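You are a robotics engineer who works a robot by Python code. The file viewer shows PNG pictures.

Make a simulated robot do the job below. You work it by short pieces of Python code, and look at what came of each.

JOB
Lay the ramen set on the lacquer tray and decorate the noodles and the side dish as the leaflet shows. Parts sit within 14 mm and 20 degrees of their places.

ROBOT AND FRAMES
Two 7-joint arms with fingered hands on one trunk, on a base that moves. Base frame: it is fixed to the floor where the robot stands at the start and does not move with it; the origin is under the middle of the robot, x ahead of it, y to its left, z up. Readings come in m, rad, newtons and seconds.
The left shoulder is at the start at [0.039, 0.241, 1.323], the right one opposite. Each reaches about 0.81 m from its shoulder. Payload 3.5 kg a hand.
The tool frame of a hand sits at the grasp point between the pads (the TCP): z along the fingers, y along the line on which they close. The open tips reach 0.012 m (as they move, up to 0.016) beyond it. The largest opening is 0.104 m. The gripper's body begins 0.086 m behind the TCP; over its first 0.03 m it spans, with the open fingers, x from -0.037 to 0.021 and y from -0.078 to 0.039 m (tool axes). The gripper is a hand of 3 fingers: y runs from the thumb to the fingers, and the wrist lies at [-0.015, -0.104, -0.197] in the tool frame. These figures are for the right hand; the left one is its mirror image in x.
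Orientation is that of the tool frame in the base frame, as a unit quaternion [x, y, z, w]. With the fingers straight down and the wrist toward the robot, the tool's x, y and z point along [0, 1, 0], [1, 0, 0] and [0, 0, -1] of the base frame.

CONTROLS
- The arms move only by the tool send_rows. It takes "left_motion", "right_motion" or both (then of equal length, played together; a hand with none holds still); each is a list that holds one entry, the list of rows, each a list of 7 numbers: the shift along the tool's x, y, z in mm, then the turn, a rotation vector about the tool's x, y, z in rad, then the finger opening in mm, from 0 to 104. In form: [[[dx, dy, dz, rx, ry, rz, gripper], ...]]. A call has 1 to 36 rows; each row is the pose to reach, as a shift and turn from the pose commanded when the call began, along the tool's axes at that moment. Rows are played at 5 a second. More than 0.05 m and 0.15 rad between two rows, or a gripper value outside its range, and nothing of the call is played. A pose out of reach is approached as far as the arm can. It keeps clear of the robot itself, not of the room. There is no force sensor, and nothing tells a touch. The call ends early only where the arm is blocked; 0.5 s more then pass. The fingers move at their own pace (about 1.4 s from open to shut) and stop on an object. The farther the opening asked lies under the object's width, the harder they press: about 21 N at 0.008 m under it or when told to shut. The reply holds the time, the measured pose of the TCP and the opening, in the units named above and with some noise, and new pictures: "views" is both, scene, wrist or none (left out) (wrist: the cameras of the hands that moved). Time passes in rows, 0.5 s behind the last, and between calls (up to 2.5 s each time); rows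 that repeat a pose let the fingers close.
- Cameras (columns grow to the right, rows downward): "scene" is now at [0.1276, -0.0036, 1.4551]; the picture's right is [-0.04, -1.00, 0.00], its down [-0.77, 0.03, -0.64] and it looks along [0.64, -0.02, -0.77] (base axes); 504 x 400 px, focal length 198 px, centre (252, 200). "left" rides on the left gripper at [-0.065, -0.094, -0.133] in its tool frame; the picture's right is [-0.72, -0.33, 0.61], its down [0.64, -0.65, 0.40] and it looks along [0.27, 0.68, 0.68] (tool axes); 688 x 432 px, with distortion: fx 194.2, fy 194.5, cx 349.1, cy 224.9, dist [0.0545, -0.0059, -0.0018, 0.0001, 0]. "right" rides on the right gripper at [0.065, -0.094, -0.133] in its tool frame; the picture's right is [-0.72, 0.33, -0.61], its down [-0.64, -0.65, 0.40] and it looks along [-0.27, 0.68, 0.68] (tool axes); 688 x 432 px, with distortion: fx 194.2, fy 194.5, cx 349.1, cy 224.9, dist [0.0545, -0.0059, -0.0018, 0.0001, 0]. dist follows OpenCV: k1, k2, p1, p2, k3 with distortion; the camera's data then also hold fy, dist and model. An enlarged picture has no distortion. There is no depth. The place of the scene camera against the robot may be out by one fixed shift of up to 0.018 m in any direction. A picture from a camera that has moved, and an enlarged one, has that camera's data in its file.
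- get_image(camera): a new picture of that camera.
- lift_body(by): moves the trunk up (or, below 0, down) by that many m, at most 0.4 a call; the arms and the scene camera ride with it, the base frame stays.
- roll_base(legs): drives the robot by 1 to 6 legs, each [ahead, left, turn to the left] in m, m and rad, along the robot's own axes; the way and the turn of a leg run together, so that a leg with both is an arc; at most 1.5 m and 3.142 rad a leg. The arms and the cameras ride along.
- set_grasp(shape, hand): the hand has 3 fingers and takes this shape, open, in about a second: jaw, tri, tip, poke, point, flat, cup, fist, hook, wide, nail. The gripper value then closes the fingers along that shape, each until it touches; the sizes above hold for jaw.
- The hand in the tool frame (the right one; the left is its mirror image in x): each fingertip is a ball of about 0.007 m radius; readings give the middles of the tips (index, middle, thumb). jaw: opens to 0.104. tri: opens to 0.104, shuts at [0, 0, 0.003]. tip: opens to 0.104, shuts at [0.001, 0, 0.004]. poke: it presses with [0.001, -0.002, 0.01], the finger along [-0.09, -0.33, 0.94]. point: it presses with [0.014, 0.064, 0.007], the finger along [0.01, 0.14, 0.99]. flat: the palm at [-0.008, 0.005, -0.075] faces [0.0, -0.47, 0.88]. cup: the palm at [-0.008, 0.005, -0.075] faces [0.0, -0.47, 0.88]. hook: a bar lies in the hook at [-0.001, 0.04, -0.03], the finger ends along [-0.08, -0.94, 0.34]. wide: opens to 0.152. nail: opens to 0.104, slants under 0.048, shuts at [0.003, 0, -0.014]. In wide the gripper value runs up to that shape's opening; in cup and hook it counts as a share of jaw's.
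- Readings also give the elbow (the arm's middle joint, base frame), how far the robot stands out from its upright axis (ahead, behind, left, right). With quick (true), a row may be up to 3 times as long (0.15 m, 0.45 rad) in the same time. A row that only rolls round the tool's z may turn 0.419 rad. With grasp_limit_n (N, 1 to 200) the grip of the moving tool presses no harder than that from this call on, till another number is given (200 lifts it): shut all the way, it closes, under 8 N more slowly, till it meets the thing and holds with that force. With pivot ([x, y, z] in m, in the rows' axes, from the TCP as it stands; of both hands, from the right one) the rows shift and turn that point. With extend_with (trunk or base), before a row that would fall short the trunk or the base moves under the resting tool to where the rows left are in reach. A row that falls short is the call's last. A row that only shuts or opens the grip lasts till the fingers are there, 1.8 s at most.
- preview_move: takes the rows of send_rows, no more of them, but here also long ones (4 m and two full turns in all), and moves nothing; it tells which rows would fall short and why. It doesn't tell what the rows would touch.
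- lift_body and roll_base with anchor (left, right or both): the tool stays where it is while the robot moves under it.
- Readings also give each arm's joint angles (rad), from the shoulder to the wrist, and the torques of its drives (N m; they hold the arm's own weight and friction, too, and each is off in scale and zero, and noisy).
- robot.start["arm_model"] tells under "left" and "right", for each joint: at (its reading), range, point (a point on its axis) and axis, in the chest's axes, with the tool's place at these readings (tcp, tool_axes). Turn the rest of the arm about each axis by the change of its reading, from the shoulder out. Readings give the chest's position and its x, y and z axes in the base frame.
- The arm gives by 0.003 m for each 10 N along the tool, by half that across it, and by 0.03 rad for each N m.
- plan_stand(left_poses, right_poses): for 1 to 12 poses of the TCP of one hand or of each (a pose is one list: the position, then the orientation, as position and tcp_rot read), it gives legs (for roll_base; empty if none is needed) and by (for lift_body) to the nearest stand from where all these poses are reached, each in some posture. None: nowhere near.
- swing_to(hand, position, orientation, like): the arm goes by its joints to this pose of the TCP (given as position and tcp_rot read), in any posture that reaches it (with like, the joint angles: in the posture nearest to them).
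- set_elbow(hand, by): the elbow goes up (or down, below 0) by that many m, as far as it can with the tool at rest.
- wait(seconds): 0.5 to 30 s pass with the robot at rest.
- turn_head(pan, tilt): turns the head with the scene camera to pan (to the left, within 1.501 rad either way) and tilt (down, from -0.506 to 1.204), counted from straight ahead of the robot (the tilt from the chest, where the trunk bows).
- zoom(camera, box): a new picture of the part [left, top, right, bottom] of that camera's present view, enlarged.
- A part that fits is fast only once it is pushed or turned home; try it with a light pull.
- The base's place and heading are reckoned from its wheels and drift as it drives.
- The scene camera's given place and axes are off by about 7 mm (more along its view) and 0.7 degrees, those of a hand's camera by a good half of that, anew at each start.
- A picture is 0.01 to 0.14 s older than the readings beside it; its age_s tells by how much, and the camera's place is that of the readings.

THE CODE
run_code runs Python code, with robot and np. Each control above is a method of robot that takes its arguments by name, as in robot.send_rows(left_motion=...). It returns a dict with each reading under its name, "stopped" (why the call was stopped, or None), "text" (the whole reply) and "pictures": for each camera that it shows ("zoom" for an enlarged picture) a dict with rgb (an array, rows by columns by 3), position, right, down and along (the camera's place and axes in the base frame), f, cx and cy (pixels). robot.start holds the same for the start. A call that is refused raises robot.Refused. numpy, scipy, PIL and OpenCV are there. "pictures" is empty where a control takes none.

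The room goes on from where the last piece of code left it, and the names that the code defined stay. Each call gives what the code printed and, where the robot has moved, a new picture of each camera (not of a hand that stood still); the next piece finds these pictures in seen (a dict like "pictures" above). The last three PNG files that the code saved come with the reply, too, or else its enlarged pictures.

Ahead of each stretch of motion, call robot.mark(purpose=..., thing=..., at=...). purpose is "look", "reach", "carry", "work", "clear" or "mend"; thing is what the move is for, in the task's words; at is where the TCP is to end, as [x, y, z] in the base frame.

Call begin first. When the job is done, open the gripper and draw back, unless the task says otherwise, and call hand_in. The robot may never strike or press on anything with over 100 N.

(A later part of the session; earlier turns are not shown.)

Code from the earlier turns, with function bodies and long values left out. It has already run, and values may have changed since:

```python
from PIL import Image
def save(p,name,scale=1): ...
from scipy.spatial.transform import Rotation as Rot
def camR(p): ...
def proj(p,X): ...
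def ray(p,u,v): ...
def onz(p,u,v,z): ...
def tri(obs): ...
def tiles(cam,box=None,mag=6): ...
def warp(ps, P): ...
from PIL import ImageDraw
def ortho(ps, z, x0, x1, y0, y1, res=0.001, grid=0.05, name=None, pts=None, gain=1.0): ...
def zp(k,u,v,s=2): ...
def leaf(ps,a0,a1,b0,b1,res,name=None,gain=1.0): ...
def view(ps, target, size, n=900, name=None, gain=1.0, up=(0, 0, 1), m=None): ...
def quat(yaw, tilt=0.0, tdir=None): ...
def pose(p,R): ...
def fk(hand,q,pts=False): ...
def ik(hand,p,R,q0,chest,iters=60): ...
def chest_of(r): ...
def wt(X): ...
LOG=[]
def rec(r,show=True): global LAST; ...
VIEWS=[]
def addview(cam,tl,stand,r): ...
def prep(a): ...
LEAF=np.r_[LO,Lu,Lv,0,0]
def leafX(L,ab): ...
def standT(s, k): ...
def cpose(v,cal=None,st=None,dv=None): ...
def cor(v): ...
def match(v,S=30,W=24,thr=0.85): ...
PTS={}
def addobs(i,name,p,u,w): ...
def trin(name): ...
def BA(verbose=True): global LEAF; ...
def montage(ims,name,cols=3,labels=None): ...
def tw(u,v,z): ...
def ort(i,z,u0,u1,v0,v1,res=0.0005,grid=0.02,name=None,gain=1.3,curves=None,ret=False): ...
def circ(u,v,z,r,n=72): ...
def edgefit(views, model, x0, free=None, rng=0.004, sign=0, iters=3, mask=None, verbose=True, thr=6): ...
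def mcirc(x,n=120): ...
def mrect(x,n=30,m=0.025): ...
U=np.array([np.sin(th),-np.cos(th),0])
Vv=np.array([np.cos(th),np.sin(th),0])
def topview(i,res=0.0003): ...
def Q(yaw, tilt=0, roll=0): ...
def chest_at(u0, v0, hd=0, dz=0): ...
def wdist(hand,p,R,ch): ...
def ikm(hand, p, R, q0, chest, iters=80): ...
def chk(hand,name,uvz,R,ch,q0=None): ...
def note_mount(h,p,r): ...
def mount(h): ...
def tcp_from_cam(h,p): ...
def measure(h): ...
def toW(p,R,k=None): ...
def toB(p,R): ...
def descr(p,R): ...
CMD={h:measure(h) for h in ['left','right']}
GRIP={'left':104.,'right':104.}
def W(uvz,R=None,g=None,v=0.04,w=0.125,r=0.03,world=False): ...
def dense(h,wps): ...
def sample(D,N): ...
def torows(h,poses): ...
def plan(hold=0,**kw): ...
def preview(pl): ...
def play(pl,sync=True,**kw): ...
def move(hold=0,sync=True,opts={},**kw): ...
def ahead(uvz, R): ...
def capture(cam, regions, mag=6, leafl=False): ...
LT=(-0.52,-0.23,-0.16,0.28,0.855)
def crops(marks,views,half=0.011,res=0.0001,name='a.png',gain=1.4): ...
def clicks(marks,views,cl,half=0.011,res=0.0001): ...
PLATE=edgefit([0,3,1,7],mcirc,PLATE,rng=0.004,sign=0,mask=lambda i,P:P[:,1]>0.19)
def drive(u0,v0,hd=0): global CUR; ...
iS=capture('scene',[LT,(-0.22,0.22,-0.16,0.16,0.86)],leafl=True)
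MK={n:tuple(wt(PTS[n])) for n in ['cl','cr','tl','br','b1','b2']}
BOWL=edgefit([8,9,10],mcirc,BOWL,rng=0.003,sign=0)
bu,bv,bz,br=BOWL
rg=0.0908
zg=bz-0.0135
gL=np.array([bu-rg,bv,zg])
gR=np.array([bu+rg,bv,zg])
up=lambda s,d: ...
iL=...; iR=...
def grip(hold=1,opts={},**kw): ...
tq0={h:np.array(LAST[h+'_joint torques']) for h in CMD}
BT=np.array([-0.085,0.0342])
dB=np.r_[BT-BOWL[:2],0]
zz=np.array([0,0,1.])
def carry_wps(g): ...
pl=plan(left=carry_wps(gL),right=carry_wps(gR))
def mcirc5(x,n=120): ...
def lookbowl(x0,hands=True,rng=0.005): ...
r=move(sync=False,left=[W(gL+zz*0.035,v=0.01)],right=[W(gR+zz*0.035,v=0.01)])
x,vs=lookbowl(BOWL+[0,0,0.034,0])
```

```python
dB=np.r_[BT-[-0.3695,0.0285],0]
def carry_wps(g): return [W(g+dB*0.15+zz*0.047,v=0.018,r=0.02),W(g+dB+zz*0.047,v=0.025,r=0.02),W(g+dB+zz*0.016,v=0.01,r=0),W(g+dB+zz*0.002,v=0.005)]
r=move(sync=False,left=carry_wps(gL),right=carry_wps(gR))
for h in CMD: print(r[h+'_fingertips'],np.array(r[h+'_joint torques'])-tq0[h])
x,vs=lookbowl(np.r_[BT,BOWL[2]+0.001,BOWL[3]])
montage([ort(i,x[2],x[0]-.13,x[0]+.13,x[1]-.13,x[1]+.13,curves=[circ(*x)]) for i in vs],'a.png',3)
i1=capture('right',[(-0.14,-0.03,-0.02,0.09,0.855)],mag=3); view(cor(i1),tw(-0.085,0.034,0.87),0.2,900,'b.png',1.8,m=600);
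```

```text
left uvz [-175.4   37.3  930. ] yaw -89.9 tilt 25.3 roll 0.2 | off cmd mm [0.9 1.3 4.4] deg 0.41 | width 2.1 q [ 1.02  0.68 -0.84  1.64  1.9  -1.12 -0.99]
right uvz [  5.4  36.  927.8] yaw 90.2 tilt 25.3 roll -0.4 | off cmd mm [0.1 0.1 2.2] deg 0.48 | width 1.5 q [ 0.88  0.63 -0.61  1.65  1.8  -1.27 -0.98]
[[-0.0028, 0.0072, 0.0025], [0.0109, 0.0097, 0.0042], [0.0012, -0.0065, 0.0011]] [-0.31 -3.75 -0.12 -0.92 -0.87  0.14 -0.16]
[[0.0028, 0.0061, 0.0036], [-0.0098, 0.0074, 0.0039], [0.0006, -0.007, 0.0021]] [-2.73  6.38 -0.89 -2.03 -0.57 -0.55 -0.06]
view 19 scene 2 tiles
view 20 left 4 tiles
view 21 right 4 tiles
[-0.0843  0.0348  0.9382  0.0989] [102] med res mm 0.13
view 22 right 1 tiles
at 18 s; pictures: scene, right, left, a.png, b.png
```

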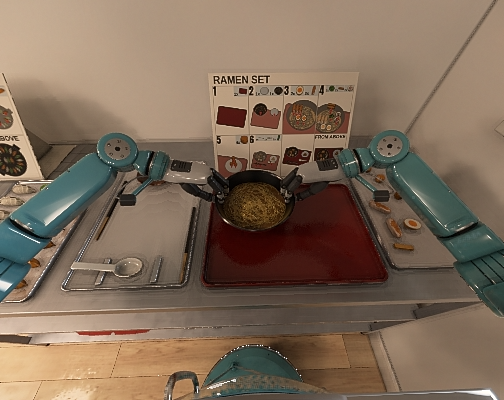

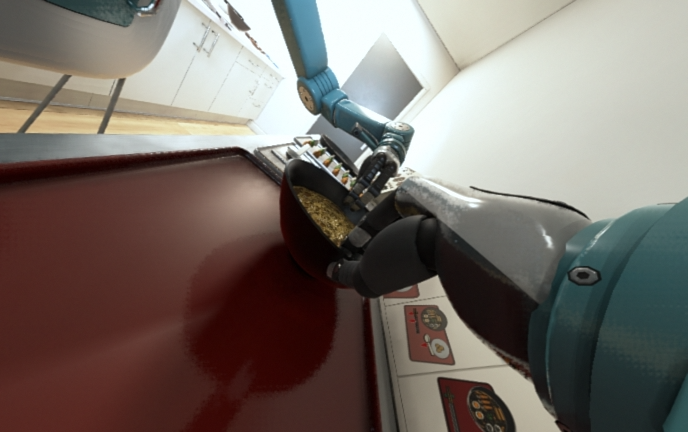

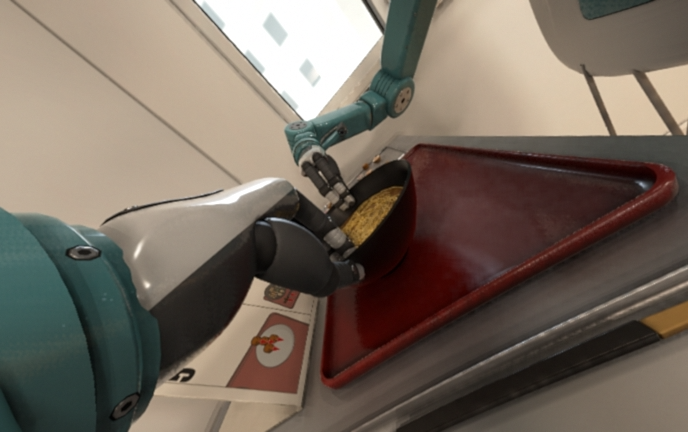

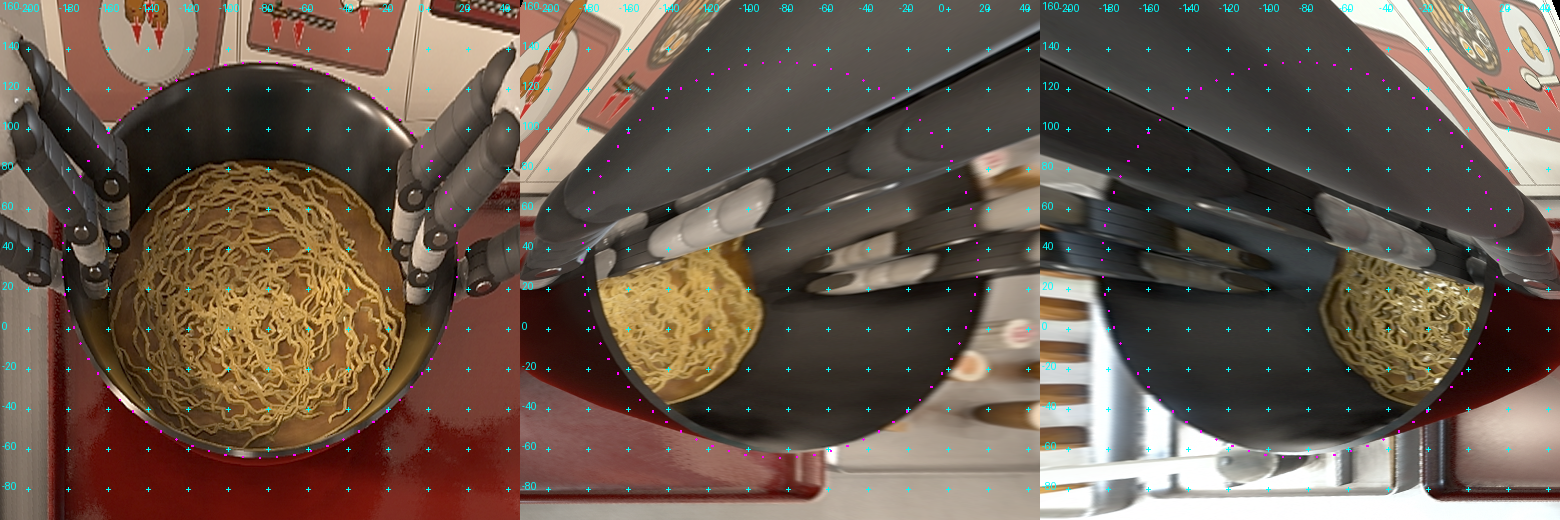

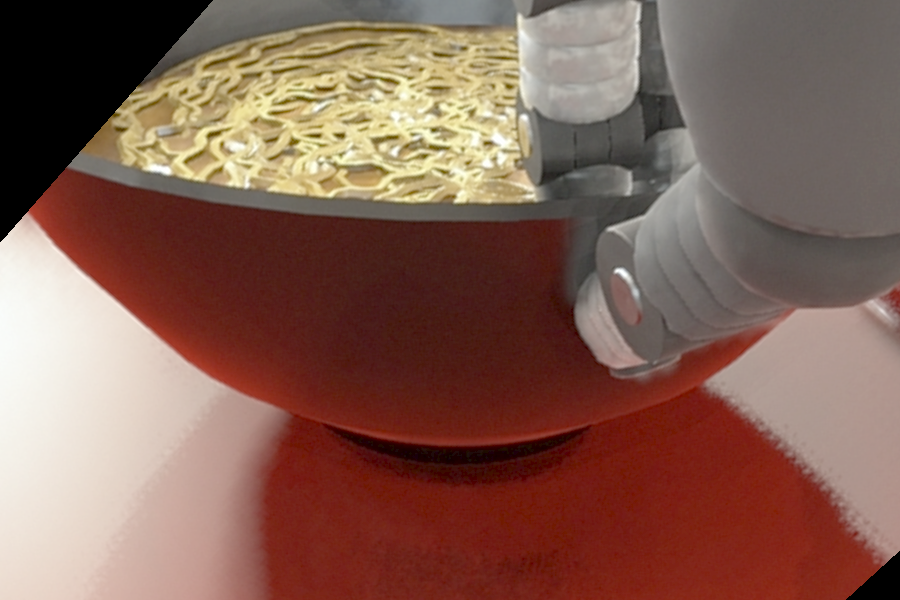

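```python
ch=chest_of(LAST)
for y in [-15,-30,-45,-60]: chk('left','plate to %d'%y,(0.12,0.065,0.875),Q(y),ch,LAST['left_joint angles'])
for y in [-15,-30,-45]: chk('left','plate up %d'%y,(0.10,0.05,0.97),Q(y),ch,LAST['left_joint angles'])
robot.mark(purpose='clear',thing='bowl of noodles',at=[float(a) for a in tw(*(gL+dB+up(-1,0.05)))])
grip(1,left=30,right=30)
for h in CMD: CMD[h]=measure(h)
pl=plan(left=[W(gL+dB+up(-1,0.06),v=0.02,r=0.02),W((-0.394,0.185,0.97),Q(-20),104)],right=[W(gR+dB+up(1,0.06),v=0.02,r=0.02),W((0.275,-0.04,0.97),Q(0),80)])
r=robot.preview_move(**{h+'_motion':[torows(h,p)] for h,p in pl.items()}); print(r['text'])
if 'short' not in r['text']:
    robot.mark(purpose='reach',thing='side dish',at=[float(a) for a in tw(-0.394,0.203,0.875)])
    play(pl)
    r=rec(robot.set_grasp(shape='wide',hand='left')); GRIP['left']=152.
```

```text
left  plate to -15   d=0.543 e=0.0088 m=0.00 [ 1.47 -0.4  -1.57  0.94  0.72 -1.25  1.21] elbow [-0.19 -0.12  1.09]
left  plate to -30   d=0.535 e=0.0000 m=0.07 [ 1.47 -0.33 -1.55  1.02  0.79 -1.11  0.95] elbow [-0.21 -0.11  1.09]
left  plate to -45   d=0.535 e=0.0000 m=0.12 [ 1.48 -0.28 -1.54  1.02  0.94 -0.98  0.63] elbow [-0.22 -0.1   1.09]
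left  plate to -60   d=0.543 e=0.0000 m=0.14 [ 1.49 -0.27 -1.52  0.95  1.19 -0.89  0.21] elbow [-0.23 -0.1   1.09]
left  plate up -15   d=0.511 e=0.0000 m=0.10 [ 1.78 -0.3  -1.6   1.21  1.01 -1.35  1.32] elbow [-0.22 -0.09  1.17]
left  plate up -30   d=0.503 e=0.0000 m=0.18 [ 1.75 -0.22 -1.57  1.26  1.03 -1.22  1.06] elbow [-0.24 -0.09  1.17]
left  plate up -45   d=0.503 e=0.0000 m=0.23 [ 1.72 -0.17 -1.54  1.26  1.13 -1.1   0.74] elbow [-0.26 -0.08  1.16]
left uvz [-176.6   37.3  927.2] yaw -89.8 tilt 24.9 roll 0.0 | off cmd mm [-0.3  1.4  1.6] deg 0.22 | width 30.6 q [ 1.02  0.68 -0.84  1.64  1.9  -1.11 -0.99]
right uvz [  6.1  36.1 925.5] yaw 90.0 tilt 25.0 roll -0.2 | off cmd mm [ 0.8  0.2 -0.2] deg 0.17 | width 31.0 q [ 0.88  0.63 -0.61  1.65  1.79 -1.27 -0.99]
every row is in reach
left fingertips at the last pose, as now bent (base frame): [[0.748, 0.292, 0.966], [0.751, 0.309, 0.966], [0.704, 0.305, 0.967]]
right fingertips at the last pose, as now bent (base frame): [[0.675, -0.389, 0.967], [0.679, -0.406, 0.967], [0.633, -0.405, 0.968]]
left uvz [-392.8  184.8  970.2] yaw -20.1 tilt 0.1 roll 0.0 | off cmd mm [ 1.2 -0.2  0.2] deg 0.19 | width 104.1 q [ 1.4   0.84 -1.01  1.41  1.22 -1.19  0.13]
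right uvz [274.6 -39.7 970.2] yaw -0.1 tilt 0.2 roll -0.2 | off cmd mm [-0.4  0.3  0.2] deg 0.29 | width 78.5 q [ 0.5   1.85 -0.44  2.38  1.14 -0.86  0.96]
time_s: 24.3
left_position: [0.7264, 0.3012, 0.9701]
left_tcp_rot: [0.751, 0.66, 0.0, 0.0]
left_width: 0.1493
left_shape: wide
left_fingertips: [[-0.0063, 0.0821, -0.013], [0.0116, 0.0794, -0.0108], [-0.001, -0.0833, -0.0138]]
left_joint angles: [1.403, 0.836, -1.011, 1.414, 1.216, -1.19, 0.127]
left_joint torques: [13.31, 2.98, 6.37, 1.41, 0.04, 0.59, -0.03]
left_elbow: [0.3554, 0.3711, 1.1036]
right_position: [0.6557, -0.3991, 0.9709]
right_tcp_rot: [0.623, 0.782, 0.0, 0.002]
right_width: 0.0785
right_shape: jaw
right_fingertips: [[0.0063, 0.0478, 0.0029], [-0.0113, 0.047, 0.0034], [0.0004, -0.0479, 0.0033]]
right_joint angles: [0.496, 1.847, -0.445, 2.382, 1.145, -0.864, 0.953]
right_joint torques: [3.88, 9.05, 5.35, -0.84, -0.28, 0.44, 0.02]
right_elbow: [0.3714, -0.6388, 1.2357]
trunk travel left (down, up): [-0.259, 0.495]
robot x, y, heading: [0.1738, -0.1339, 0.225]
stands out: [0.733, 0.24, 0.522, 0.607]
chest position: [0.2295, -0.1186, 1.1633]
chest axes: [[0.9611, 0.2224, -0.1636], [-0.2254, 0.9743, 0.0], [0.1594, 0.0369, 0.9865]]
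head pan, tilt: [-0.038, 0.88]
at 24 s; pictures: scene, right, left
```

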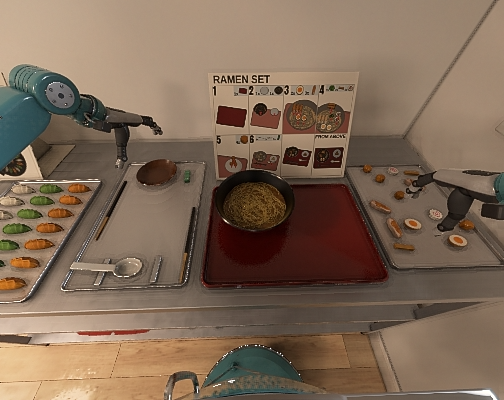

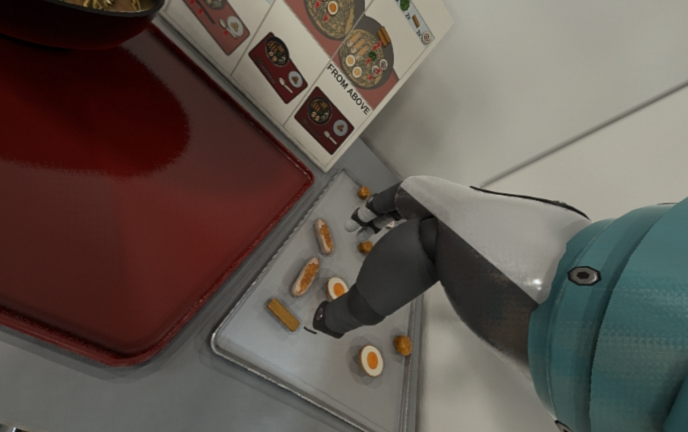

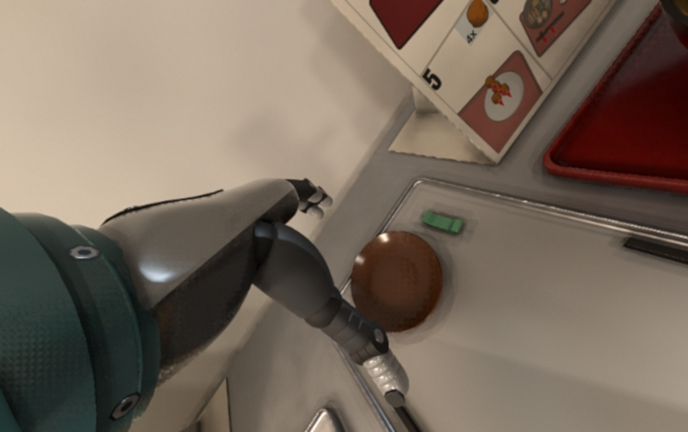

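```python
TT=(0.23,0.5,-0.12,0.24,0.86); RT=(-0.22,0.22,-0.16,0.16,0.86)
iS=capture('scene',[LT,RT,TT,(-0.19,0.02,-0.07,0.14,0.938)],leafl=True)
iR=capture('right',[(0.23,0.5,-0.12,0.24,0.86)],leafl=True,mag=6); iL=capture('left',[(-0.47,-0.27,0.13,0.28,0.87)],leafl=True,mag=4)
print([match(i) for i in (iS,iR,iL)]); BA()
BOWL=edgefit([iS],mcirc,np.r_[BT,0.938,0.0989],free=[0,1,2],rng=0.004)
PLATE=edgefit([iS,iL,7],mcirc,PLATE,rng=0.003,sign=0)
zs=robot.zoom(camera='scene',box=[400,60,504,260])['pictures']['zoom']
montage([ort(i,PLATE[2],-0.48,-0.28,0.11,0.29,res=0.0003,curves=[circ(*PLATE)]) for i in (iS,iL)],'a.png',2)
A,B=np.meshgrid(np.arange(0.297,0.40,0.00007),np.arange(0.102,0.028,-0.00007))
a=warp(cor(iR),leafX(LEAF,np.stack([A,B],-1))); Image.fromarray((255*(a/255.)**(1/1.6)).astype(np.uint8)).save('b.png')
montage([np.array(Image.fromarray(VIEWS[0]['tiles'][0]['rgb']).resize((10,10)))],'x.png')
s1=LOG[1]
ort(iR,0.866,0.23,0.37,-0.10,0.09,res=0.00018,name='c.png',grid=0.01);
```

```text
view 23 scene 26 tiles
view 24 right 21 tiles
view 25 left 9 tiles
[89, 44, 13]
rms 0.5113476778830348 it 3 leaf [ 0.7657  0.1098  0.848   0.2296 -0.9966  0.0011  0.4894  0.1314  0.8783  0.0293 -0.058 ] [0.0009 0.0008 0.0019]
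scene [-0.0103 -0.0043 -0.0187 -0.0006 -0.0027 -0.007 ] [0.0014 0.002  0.0018 0.0019 0.0019 0.0016]
left [ 0.0008  0.0002  0.0009 -0.0012  0.0009 -0.004 ] [0.0014 0.0011 0.0012 0.0015 0.0016 0.0015]
right [ 0.0017  0.0005  0.0023  0.0042 -0.001   0.006 ] [0.0015 0.001  0.001  0.0018 0.0015 0.0013]
{1: array([-0.0016,  0.0013, -0.0021])}
[-0.0849  0.0357  0.9386  0.0989] [119] med res mm 0.09
[-0.3939  0.2027  0.8749  0.0626] [119, 107, 117] med res mm 0.34
at 24 s; pictures: b.png, x.png, c.png
```

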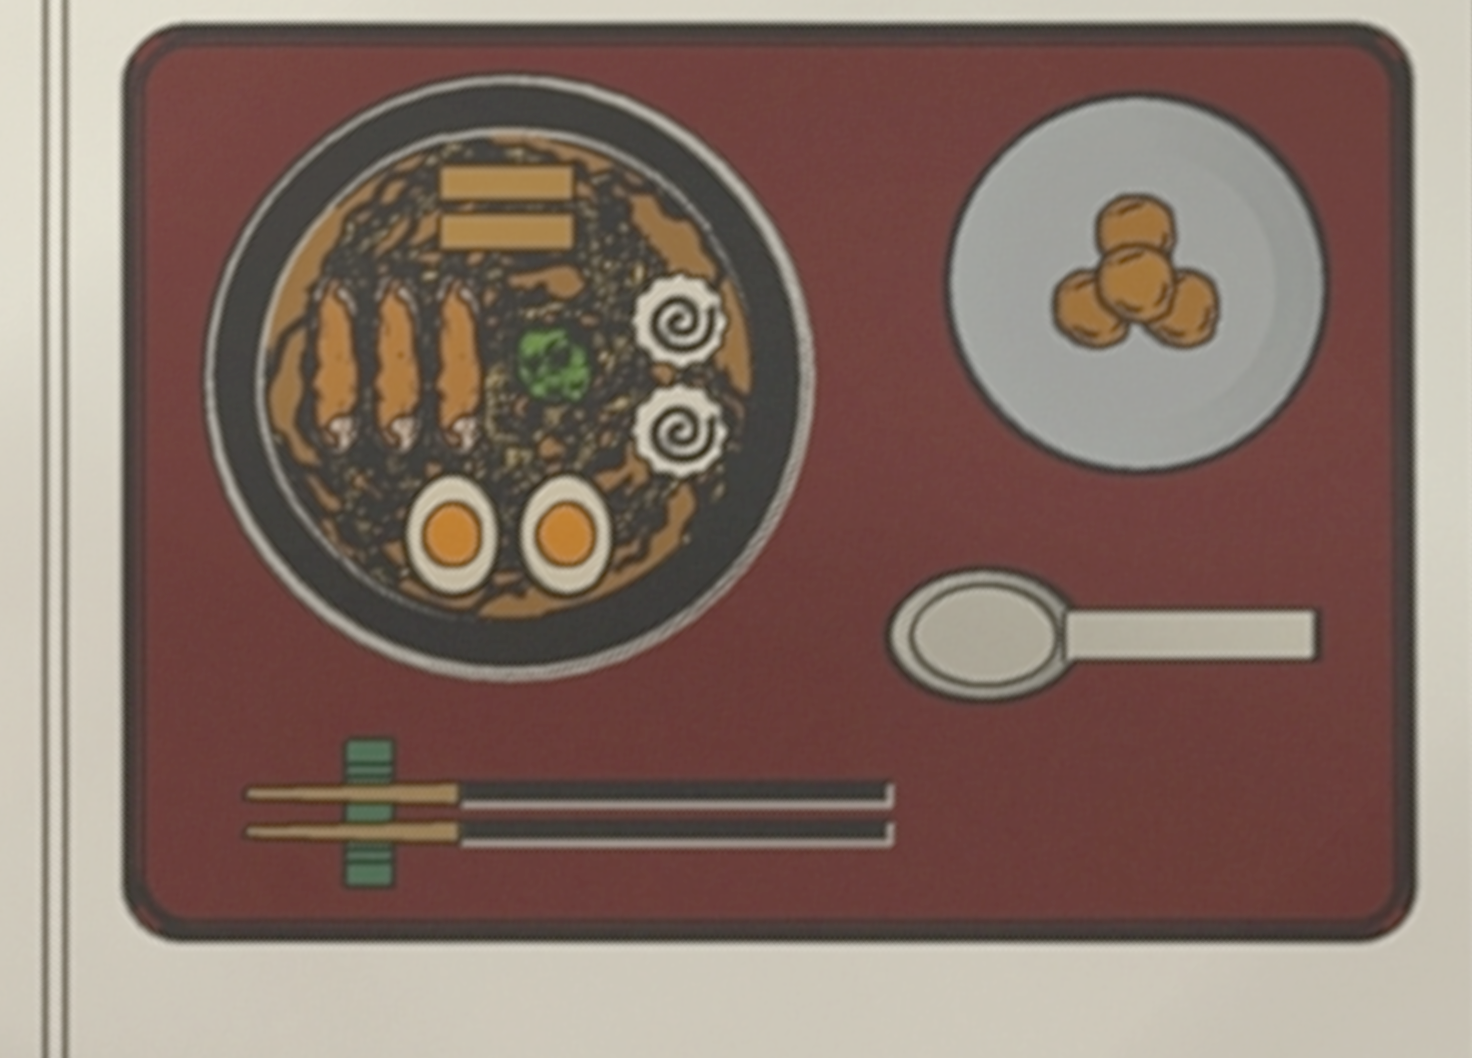

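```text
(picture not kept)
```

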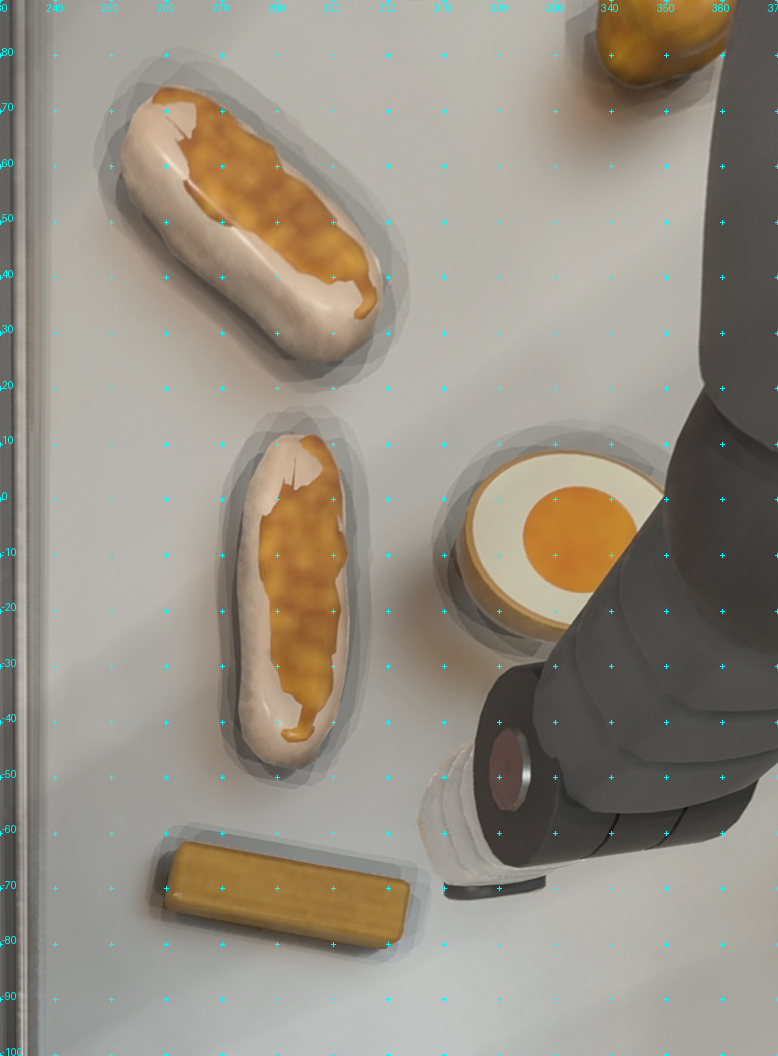

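```python
pW,RW=toW(*measure('left'))
i=capture('scene',[(-0.52,-0.32,0.08,0.28,0.97),(-0.52,-0.32,0.08,0.28,1.05)])
# view in the tool's y-z plane
def toolplane(i,pW,RW,x=0,name=None,half=0.11,z0=-0.13,z1=0.03,res=0.0002,tips=None,gain=1.7):
    A,B=np.meshgrid(np.arange(-half,half,res),np.arange(z0,z1,res))
    a=warp(cor(i),pW+RW.apply(np.stack([0*A+x,A,B],-1).reshape(-1,3)).reshape(A.shape+(3,)))
    im=Image.fromarray((255*(a/255.)**(1/gain)).astype(np.uint8)); d=ImageDraw.Draw(im)
    for y in np.arange(-half,half,0.01):
        for z in np.arange(z0,z1,0.01):
            c,r=(y+half)/res,(z-z0)/res; d.point([c,r],fill=(0,255,255)); d.point([c+1,r],fill=(0,255,255))
    if tips:
        for t in tips:
            c,r=(t[1]+half)/res,(t[2]-z0)/res; k=0.007/res; d.ellipse([c-k,r-k,c+k,r+k],outline=(255,0,255))
    if name: im.save(name)
    return np.array(im)
toolplane(i,pW,RW,0,'a.png',tips=LAST['left_fingertips'])
i2=capture('left',[(-0.45,-0.33,0.08,0.29,0.98),(-0.45,-0.33,0.08,0.29,1.02)],mag=3)
toolplane(i2,pW,RW,-0.004,'b.png',tips=LAST['left_fingertips']);
view(cor(7),tw(-0.394,0.203,0.865),0.15,1200,'c.png',1.5,m=600);
```

```text
view 26 scene 4 tiles
view 27 left 6 tiles
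at 24 s; pictures: a.png, b.png, c.png
```

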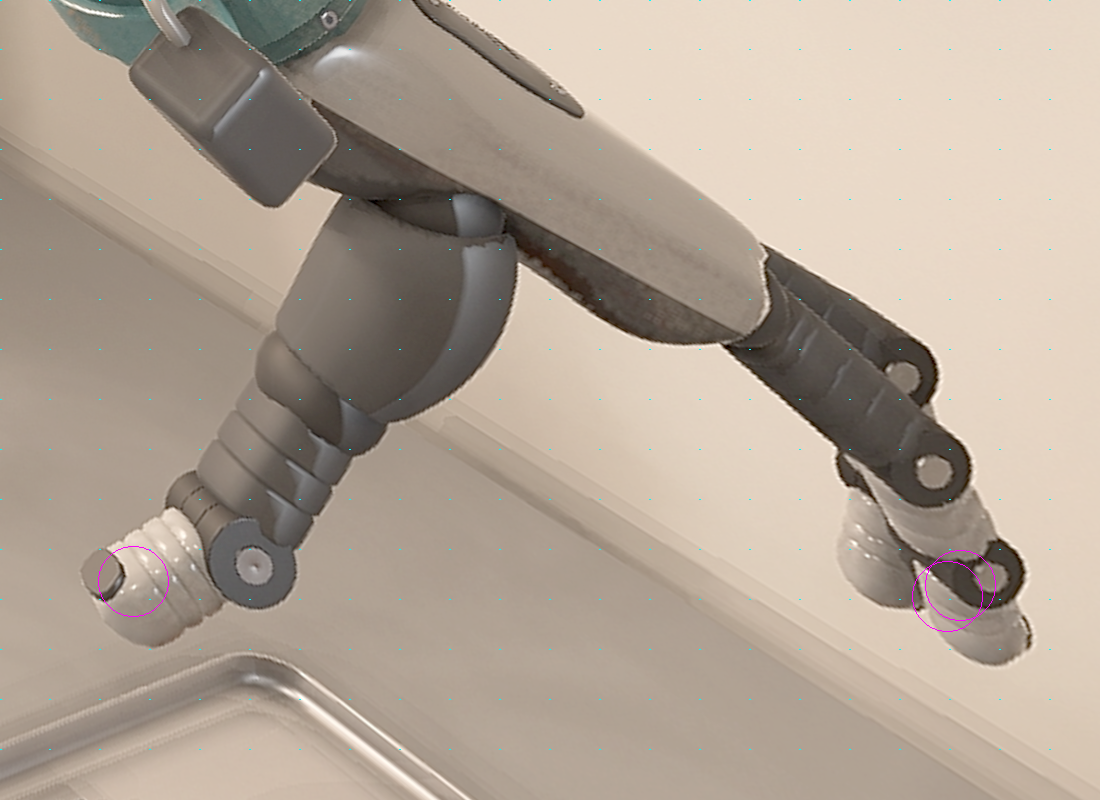

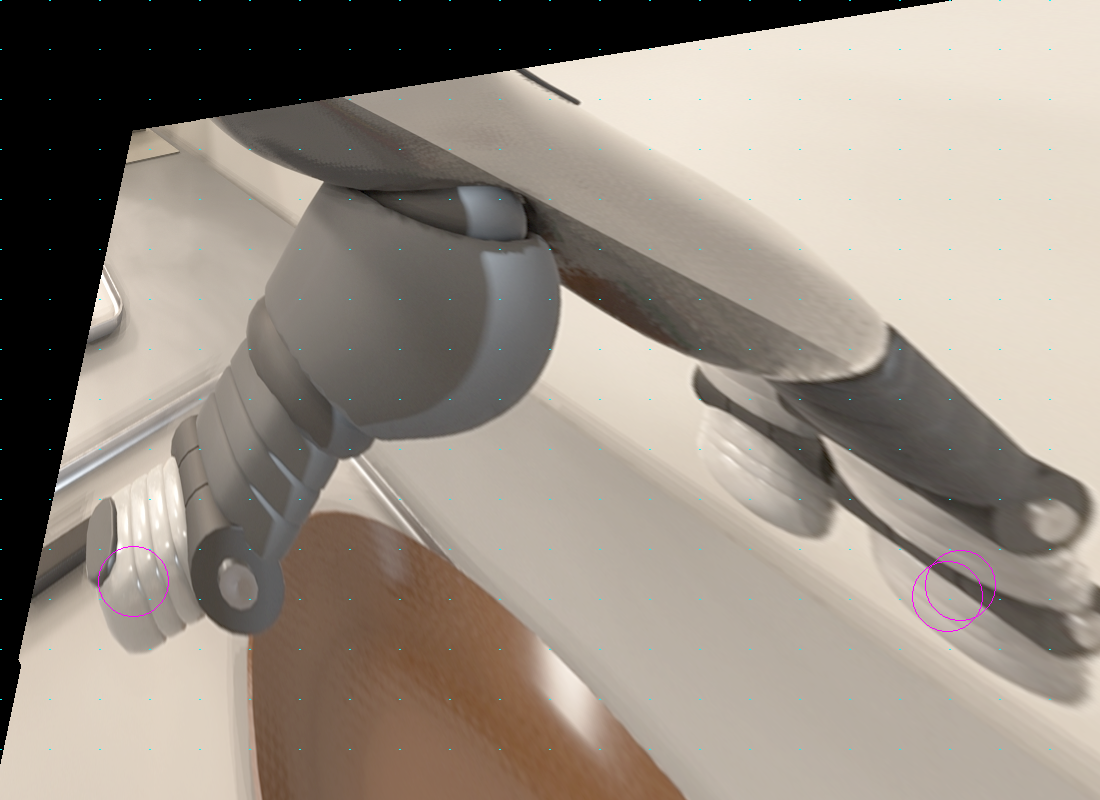

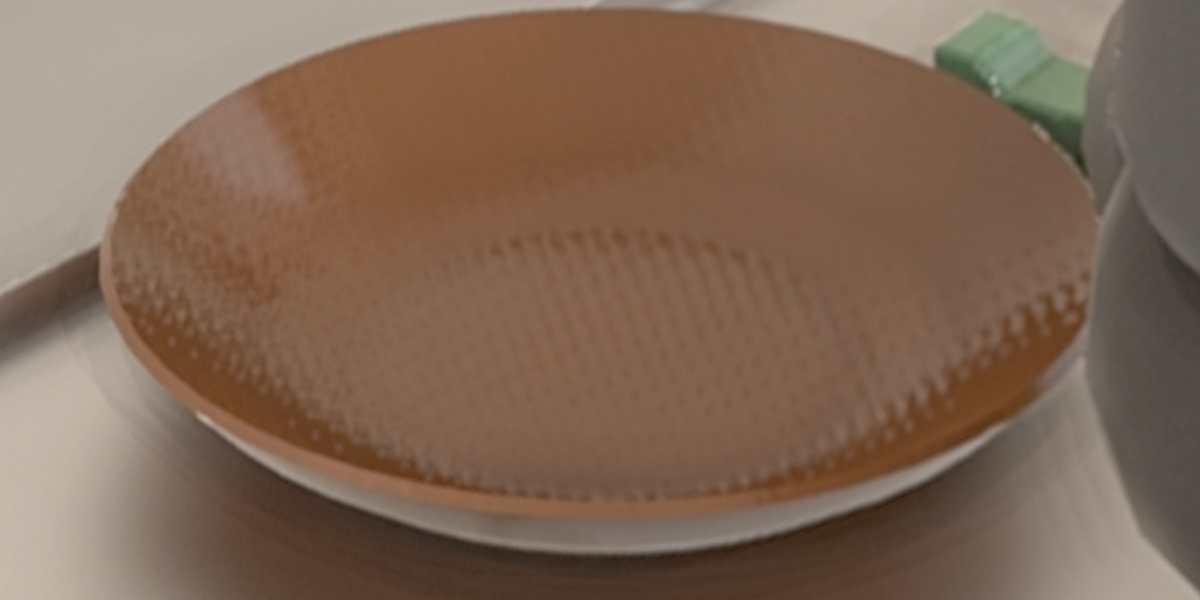

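```python
def posev(i,h):
    r=VIEWS[i]['r']; return toW(np.array(r[h+'_position']),Rot.from_quat(r[h+'_tcp_rot']),VIEWS[i]['stand'])
ims=[]
for i,h,x in [(19,'left',-0.003),(19,'right',0.003),(20,'left',-0.003),(12,'left',-0.003)]:
    p_,R_=posev(i,h); ims.append(toolplane(i,p_,R_,x,half=0.06,z0=-0.08,z1=0.02,res=0.00017,tips=VIEWS[i]['r'][h+'_fingertips']))
montage(ims,'a.png',2)
# plate profile: silhouette below the near rim in view 7
pv=view(cor(7),tw(-0.394,0.203,0.865),0.15,1200,None,1.5,m=600)
o=wt(pv['position']); print(o)
for px in [(600,549),(400,520),(800,532),(300,478),(920,480)]:
    oo,d=ray(pv,*px); print([ (round(z,3),round(float(np.linalg.norm(wt(oo+d*(z-oo[2])/d[2])[:2]-PLATE[:2])),4)) for z in (0.872,0.868,0.864,0.86,0.856)])
montage([ort(i,0.856,-0.47,-0.32,0.13,0.28,res=0.00025,gain=2,grid=0.01) for i in (25,23)],'b.png',2)
```

```text
[-0.681  -0.0624  1.0994]
[(0.872, 0.0643), (0.868, 0.0585), (0.864, 0.0528), (0.86, 0.047), (0.856, 0.0413)]
[(0.872, 0.0628), (0.868, 0.0575), (0.864, 0.0523), (0.86, 0.0474), (0.856, 0.0426)]
[(0.872, 0.0647), (0.868, 0.0595), (0.864, 0.0543), (0.86, 0.0492), (0.856, 0.0444)]
[(0.872, 0.0607), (0.868, 0.0562), (0.864, 0.052), (0.86, 0.0482), (0.856, 0.0448)]
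[(0.872, 0.062), (0.868, 0.0576), (0.864, 0.0535), (0.86, 0.0498), (0.856, 0.0466)]
at 24 s; pictures: a.png, b.png
```

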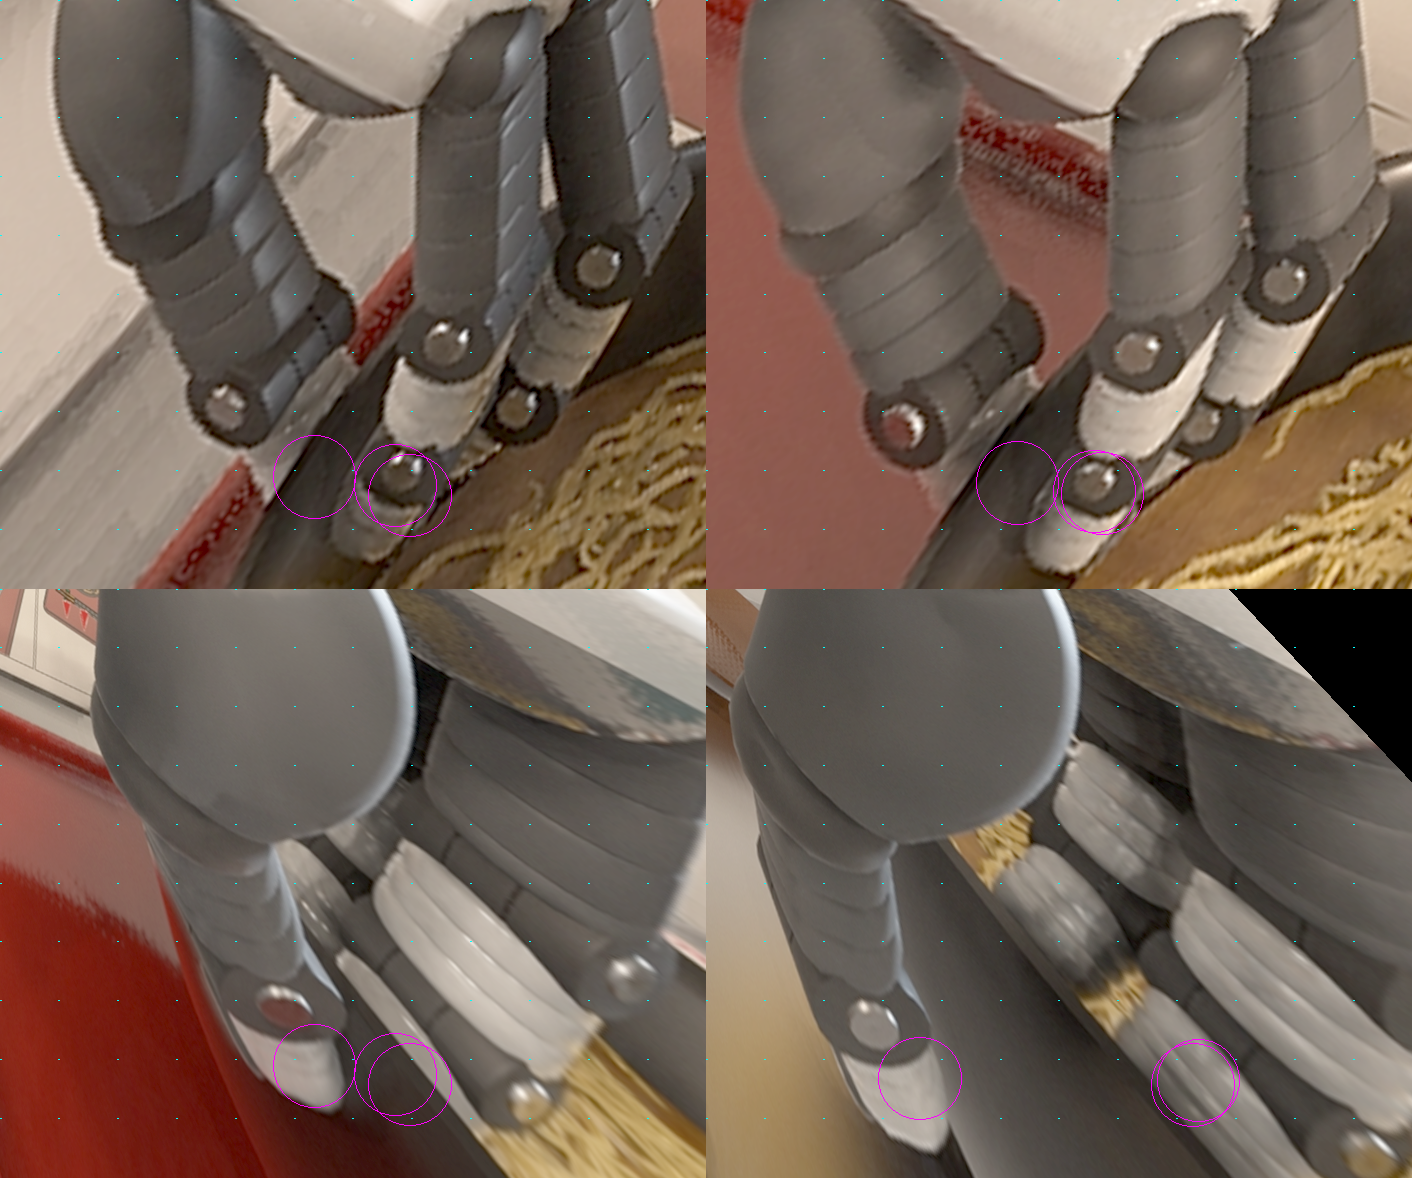

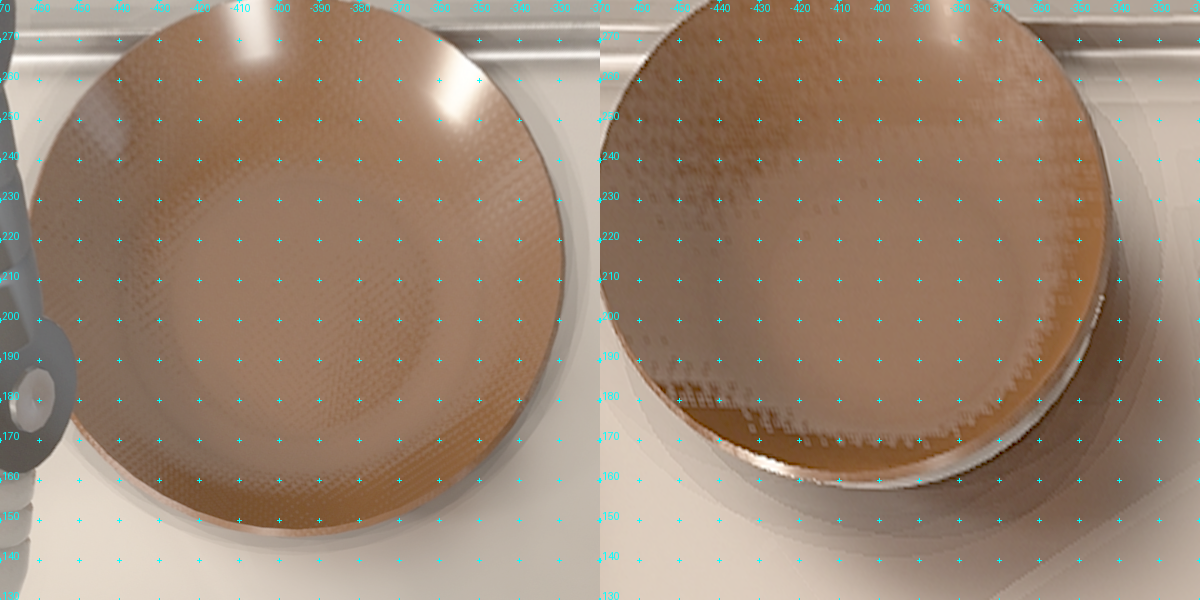

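```python
def radial(yaw): a=np.radians(yaw); return np.array([-np.sin(a),np.cos(a),0])   # tool +y in the table frame
PY=-22; PT=41
def tz(R): z=R.apply([0,0,1.]); return np.array([z@U,z@Vv,z[2]])
RP=Q(PY,PT); gP=np.r_[PLATE[:2],0.8712]-0.0573*radial(PY)
dP=np.r_[np.array([0.120,0.0652])-PLATE[:2],0.0015]
ch=chest_of(LAST); q=LAST['left_joint angles']
for nm,p_ in [('pick',gP),('up',gP+[0.03,-0.03,0.12]),('mid',[-0.25,0.07,1.01]),('mid2',[-0.05,0.04,1.01]),('over',gP+dP+[0,0,0.12]),('place',gP+dP)]: q=chk('left',nm,p_,RP,ch,q)
robot.mark(purpose='reach',thing='side dish',at=[float(a) for a in tw(*gP)])
rec(robot.set_grasp(shape='jaw',hand='left'),False); GRIP['left']=104.; CMD['left']=measure('left')
pl=plan(left=[W(gP-tz(RP)*0.035,RP,16,v=0.03)])
r=robot.preview_move(left_motion=[torows('left',pl['left'])]); print(r['text'])
if 'short' not in r['text']:
    r=play(pl); print('elbow',wt(toW(np.array(r['left_elbow']),RP)[0]), r['left_fingertips'])
```

```text
left  pick           d=0.432 e=0.0000 m=0.84 [ 0.52  1.06 -0.66  1.67  0.61 -0.03  0.46] elbow [-0.59 -0.3   1.02]
left  up             d=0.349 e=0.0000 m=0.46 [ 0.45  1.17 -0.36  2.06  0.67 -0.39  0.55] elbow [-0.61 -0.31  1.05]
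left  mid            d=0.266 e=0.0000 m=0.12 [ 0.56  0.82 -0.5   2.4   0.26 -0.94  0.72] elbow [-0.55 -0.27  0.97]
left  mid2           d=0.305 e=0.0000 m=0.27 [ 0.89  0.23 -1.09  2.24 -0.24 -1.4   0.89] elbow [-0.38 -0.17  0.94]
left  over           d=0.403 e=0.0000 m=0.23 [ 1.08 -0.17 -1.41  1.81 -0.35 -1.51  1.17] elbow [-0.26 -0.14  0.99]
left  place          d=0.445 e=0.0000 m=0.29 [ 0.8  -0.12 -1.46  1.61 -0.65 -1.24  1.29] elbow [-0.27 -0.19  0.92]
every row is in reach
left fingertips at the last pose, as now bent (base frame): [[0.71, 0.305, 0.934], [0.715, 0.322, 0.936], [0.62, 0.325, 0.857]]
left uvz [-424.5  127.9  897.5] yaw -22.2 tilt 41.0 roll 0.3 | off cmd mm [-0.5 -0.5 -0.1] deg 0.25 | width 18.8 q [ 0.41  1.15 -0.54  1.79  0.55 -0.07  0.56]
elbow [-0.6039 -0.3186  1.0304] [[-0.0063, 0.0144, 0.0034], [0.0103, 0.016, 0.0045], [0.0, -0.0174, 0.0027]]
at 27 s; pictures: scene, left
```

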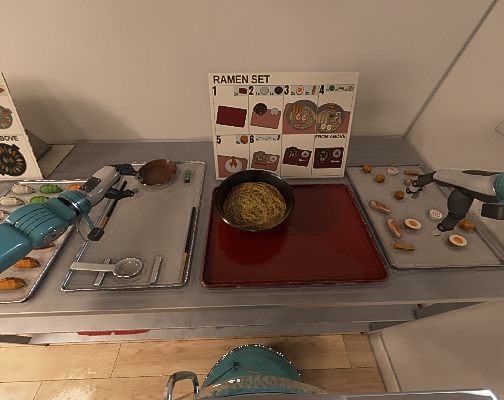

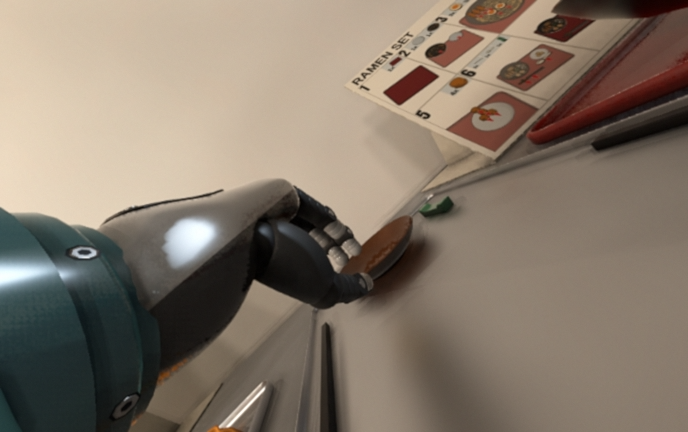

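```python
iL=capture('left',[(-0.47,-0.27,0.12,0.28,0.87)],leafl=True,mag=4); print(match(iL)); BA()
pv=view(cor(iL),tw(PLATE[0],PLATE[1],0.865),0.17,1300,None,1.8,m=700)
im=Image.fromarray(pv['rgb']); d=ImageDraw.Draw(im)
for r_,z_,col in [(PLATE[3],PLATE[2],(255,0,255)),(0.052,0.863,(0,255,255)),(0.032,0.850,(255,255,0))]:
    for x,y in proj(pv,tw(*circ(PLATE[0],PLATE[1],z_,r_,120).T)): d.ellipse([x-1,y-1,x+1,y+1],fill=col)
im.save('a.png')
```

```text
view 28 left 9 tiles
60
rms 0.5237194565702196 it 3 leaf [ 0.7655  0.1098  0.8487  0.2297 -0.996   0.0011  0.4892  0.1315  0.8777  0.0291 -0.0584] [0.0008 0.0007 0.0012]
scene [-0.0103 -0.0045 -0.019  -0.0004 -0.0029 -0.0072] [0.0014 0.0017 0.0014 0.0019 0.0017 0.0015]
left [ 0.0006  0.0002  0.0006 -0.0007  0.0008 -0.0042] [0.0009 0.0009 0.0008 0.0014 0.0013 0.0012]
right [ 0.002   0.0003  0.0021  0.0045 -0.001   0.0058] [0.0011 0.0009 0.0007 0.0016 0.0014 0.0012]
{1: array([-0.0017,  0.0014, -0.0023])}
at 27 s; pictures: a.png
```

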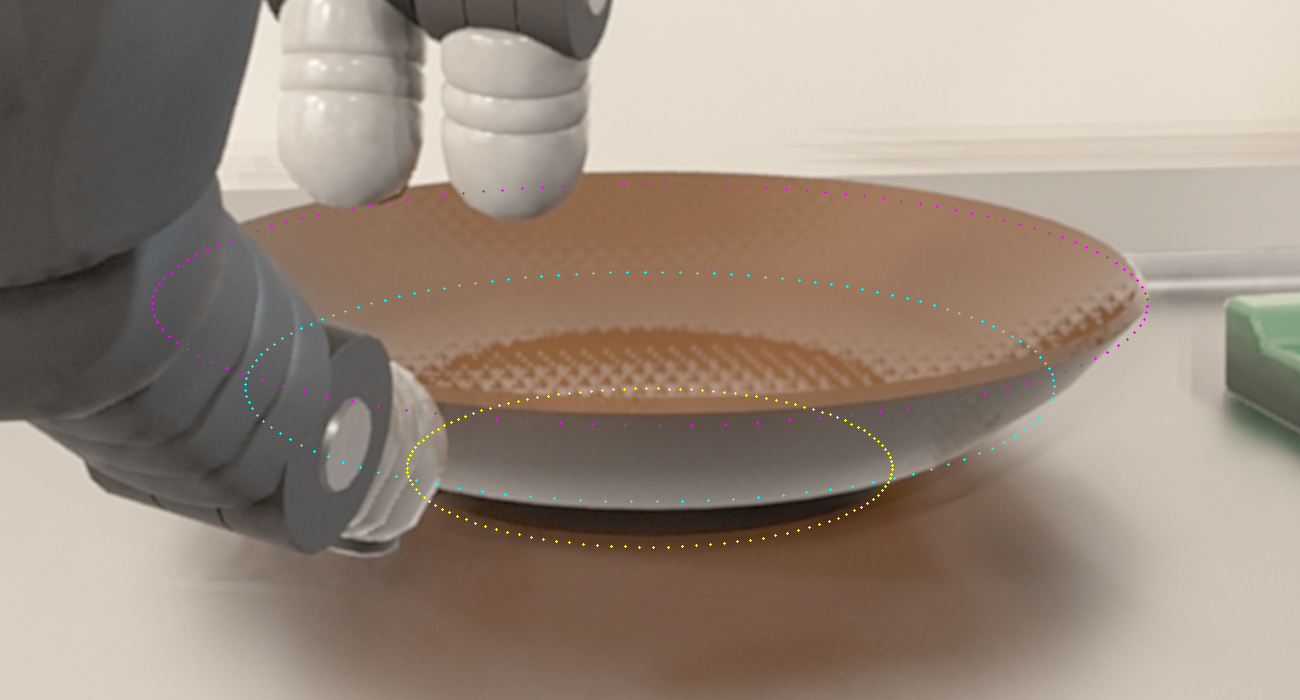

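```python
PLATE=edgefit([23,25,28],mcirc,PLATE+[0,0,.0015,0],rng=0.003,sign=0)
BOWL=edgefit([23],mcirc,BOWL,free=[0,1,2],rng=0.004)
print({n:wt(PTS[n]) for n in PTS})
gP=np.r_[PLATE[:2],PLATE[2]-0.0042]-0.0568*radial(PY)
r=move(sync=False,left=[W(gP,RP,13,v=0.01)])
print(gP,r['left_fingertips'])
i=capture('left',[(-0.47,-0.33,0.12,0.28,0.87)],mag=3); view(cor(i),tw(*gP),0.1,800,'a.png',1.8,m=500)
tq0={h:np.array(LAST[h+'_joint torques']) for h in CMD}
r=grip(2,left=0); print(r['left_fingertips'])
i=capture('left',[(-0.47,-0.33,0.12,0.28,0.87)],mag=3); view(cor(i),tw(PLATE[0],PLATE[1],0.865),0.17,1000,'b.png',1.8,m=500);
```

```text
[-0.3938  0.2023  0.8763  0.0625] [119, 109, 65] med res mm 0.21
[-0.085   0.0357  0.9391  0.0989] [120] med res mm 0.11
{'b1': array([-0.3175, -0.0789,  0.8584]), 'b2': array([-0.4366, -0.1389,  0.8586]), 'br': array([-0.2577,  0.0696,  0.8584]), 'cl': array([-0.4922,  0.0411,  0.8577]), 'cr': array([-0.2556, -0.0707,  0.8572]), 'tl': array([-0.4914, -0.0284,  0.8576])}
left uvz [-414.   151.4  871.9] yaw -21.8 tilt 41.1 roll -0.4 | off cmd mm [ 1.1  1.8 -0.1] deg 0.29 | width 15.6 q [ 0.53  1.06 -0.67  1.67  0.55 -0.03  0.53]
[-0.4151  0.1497  0.8721] [[-0.0057, 0.0141, 0.0039], [0.0115, 0.014, 0.004], [0.0004, -0.0139, 0.0018]]
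view 29 left 2 tiles
left uvz [-414.3  151.3  872. ] yaw -21.8 tilt 41.2 roll -0.4 | off cmd mm [ 0.8  1.6 -0. ] deg 0.40 | width 4.0 q [ 0.53  1.06 -0.67  1.67  0.55 -0.03  0.53]
[[-0.0062, 0.0087, 0.0027], [0.012, 0.0099, 0.0041], [-0.0006, -0.0034, 0.0019]]
view 30 left 2 tiles
at 30 s; pictures: scene, left, a.png, b.png
```

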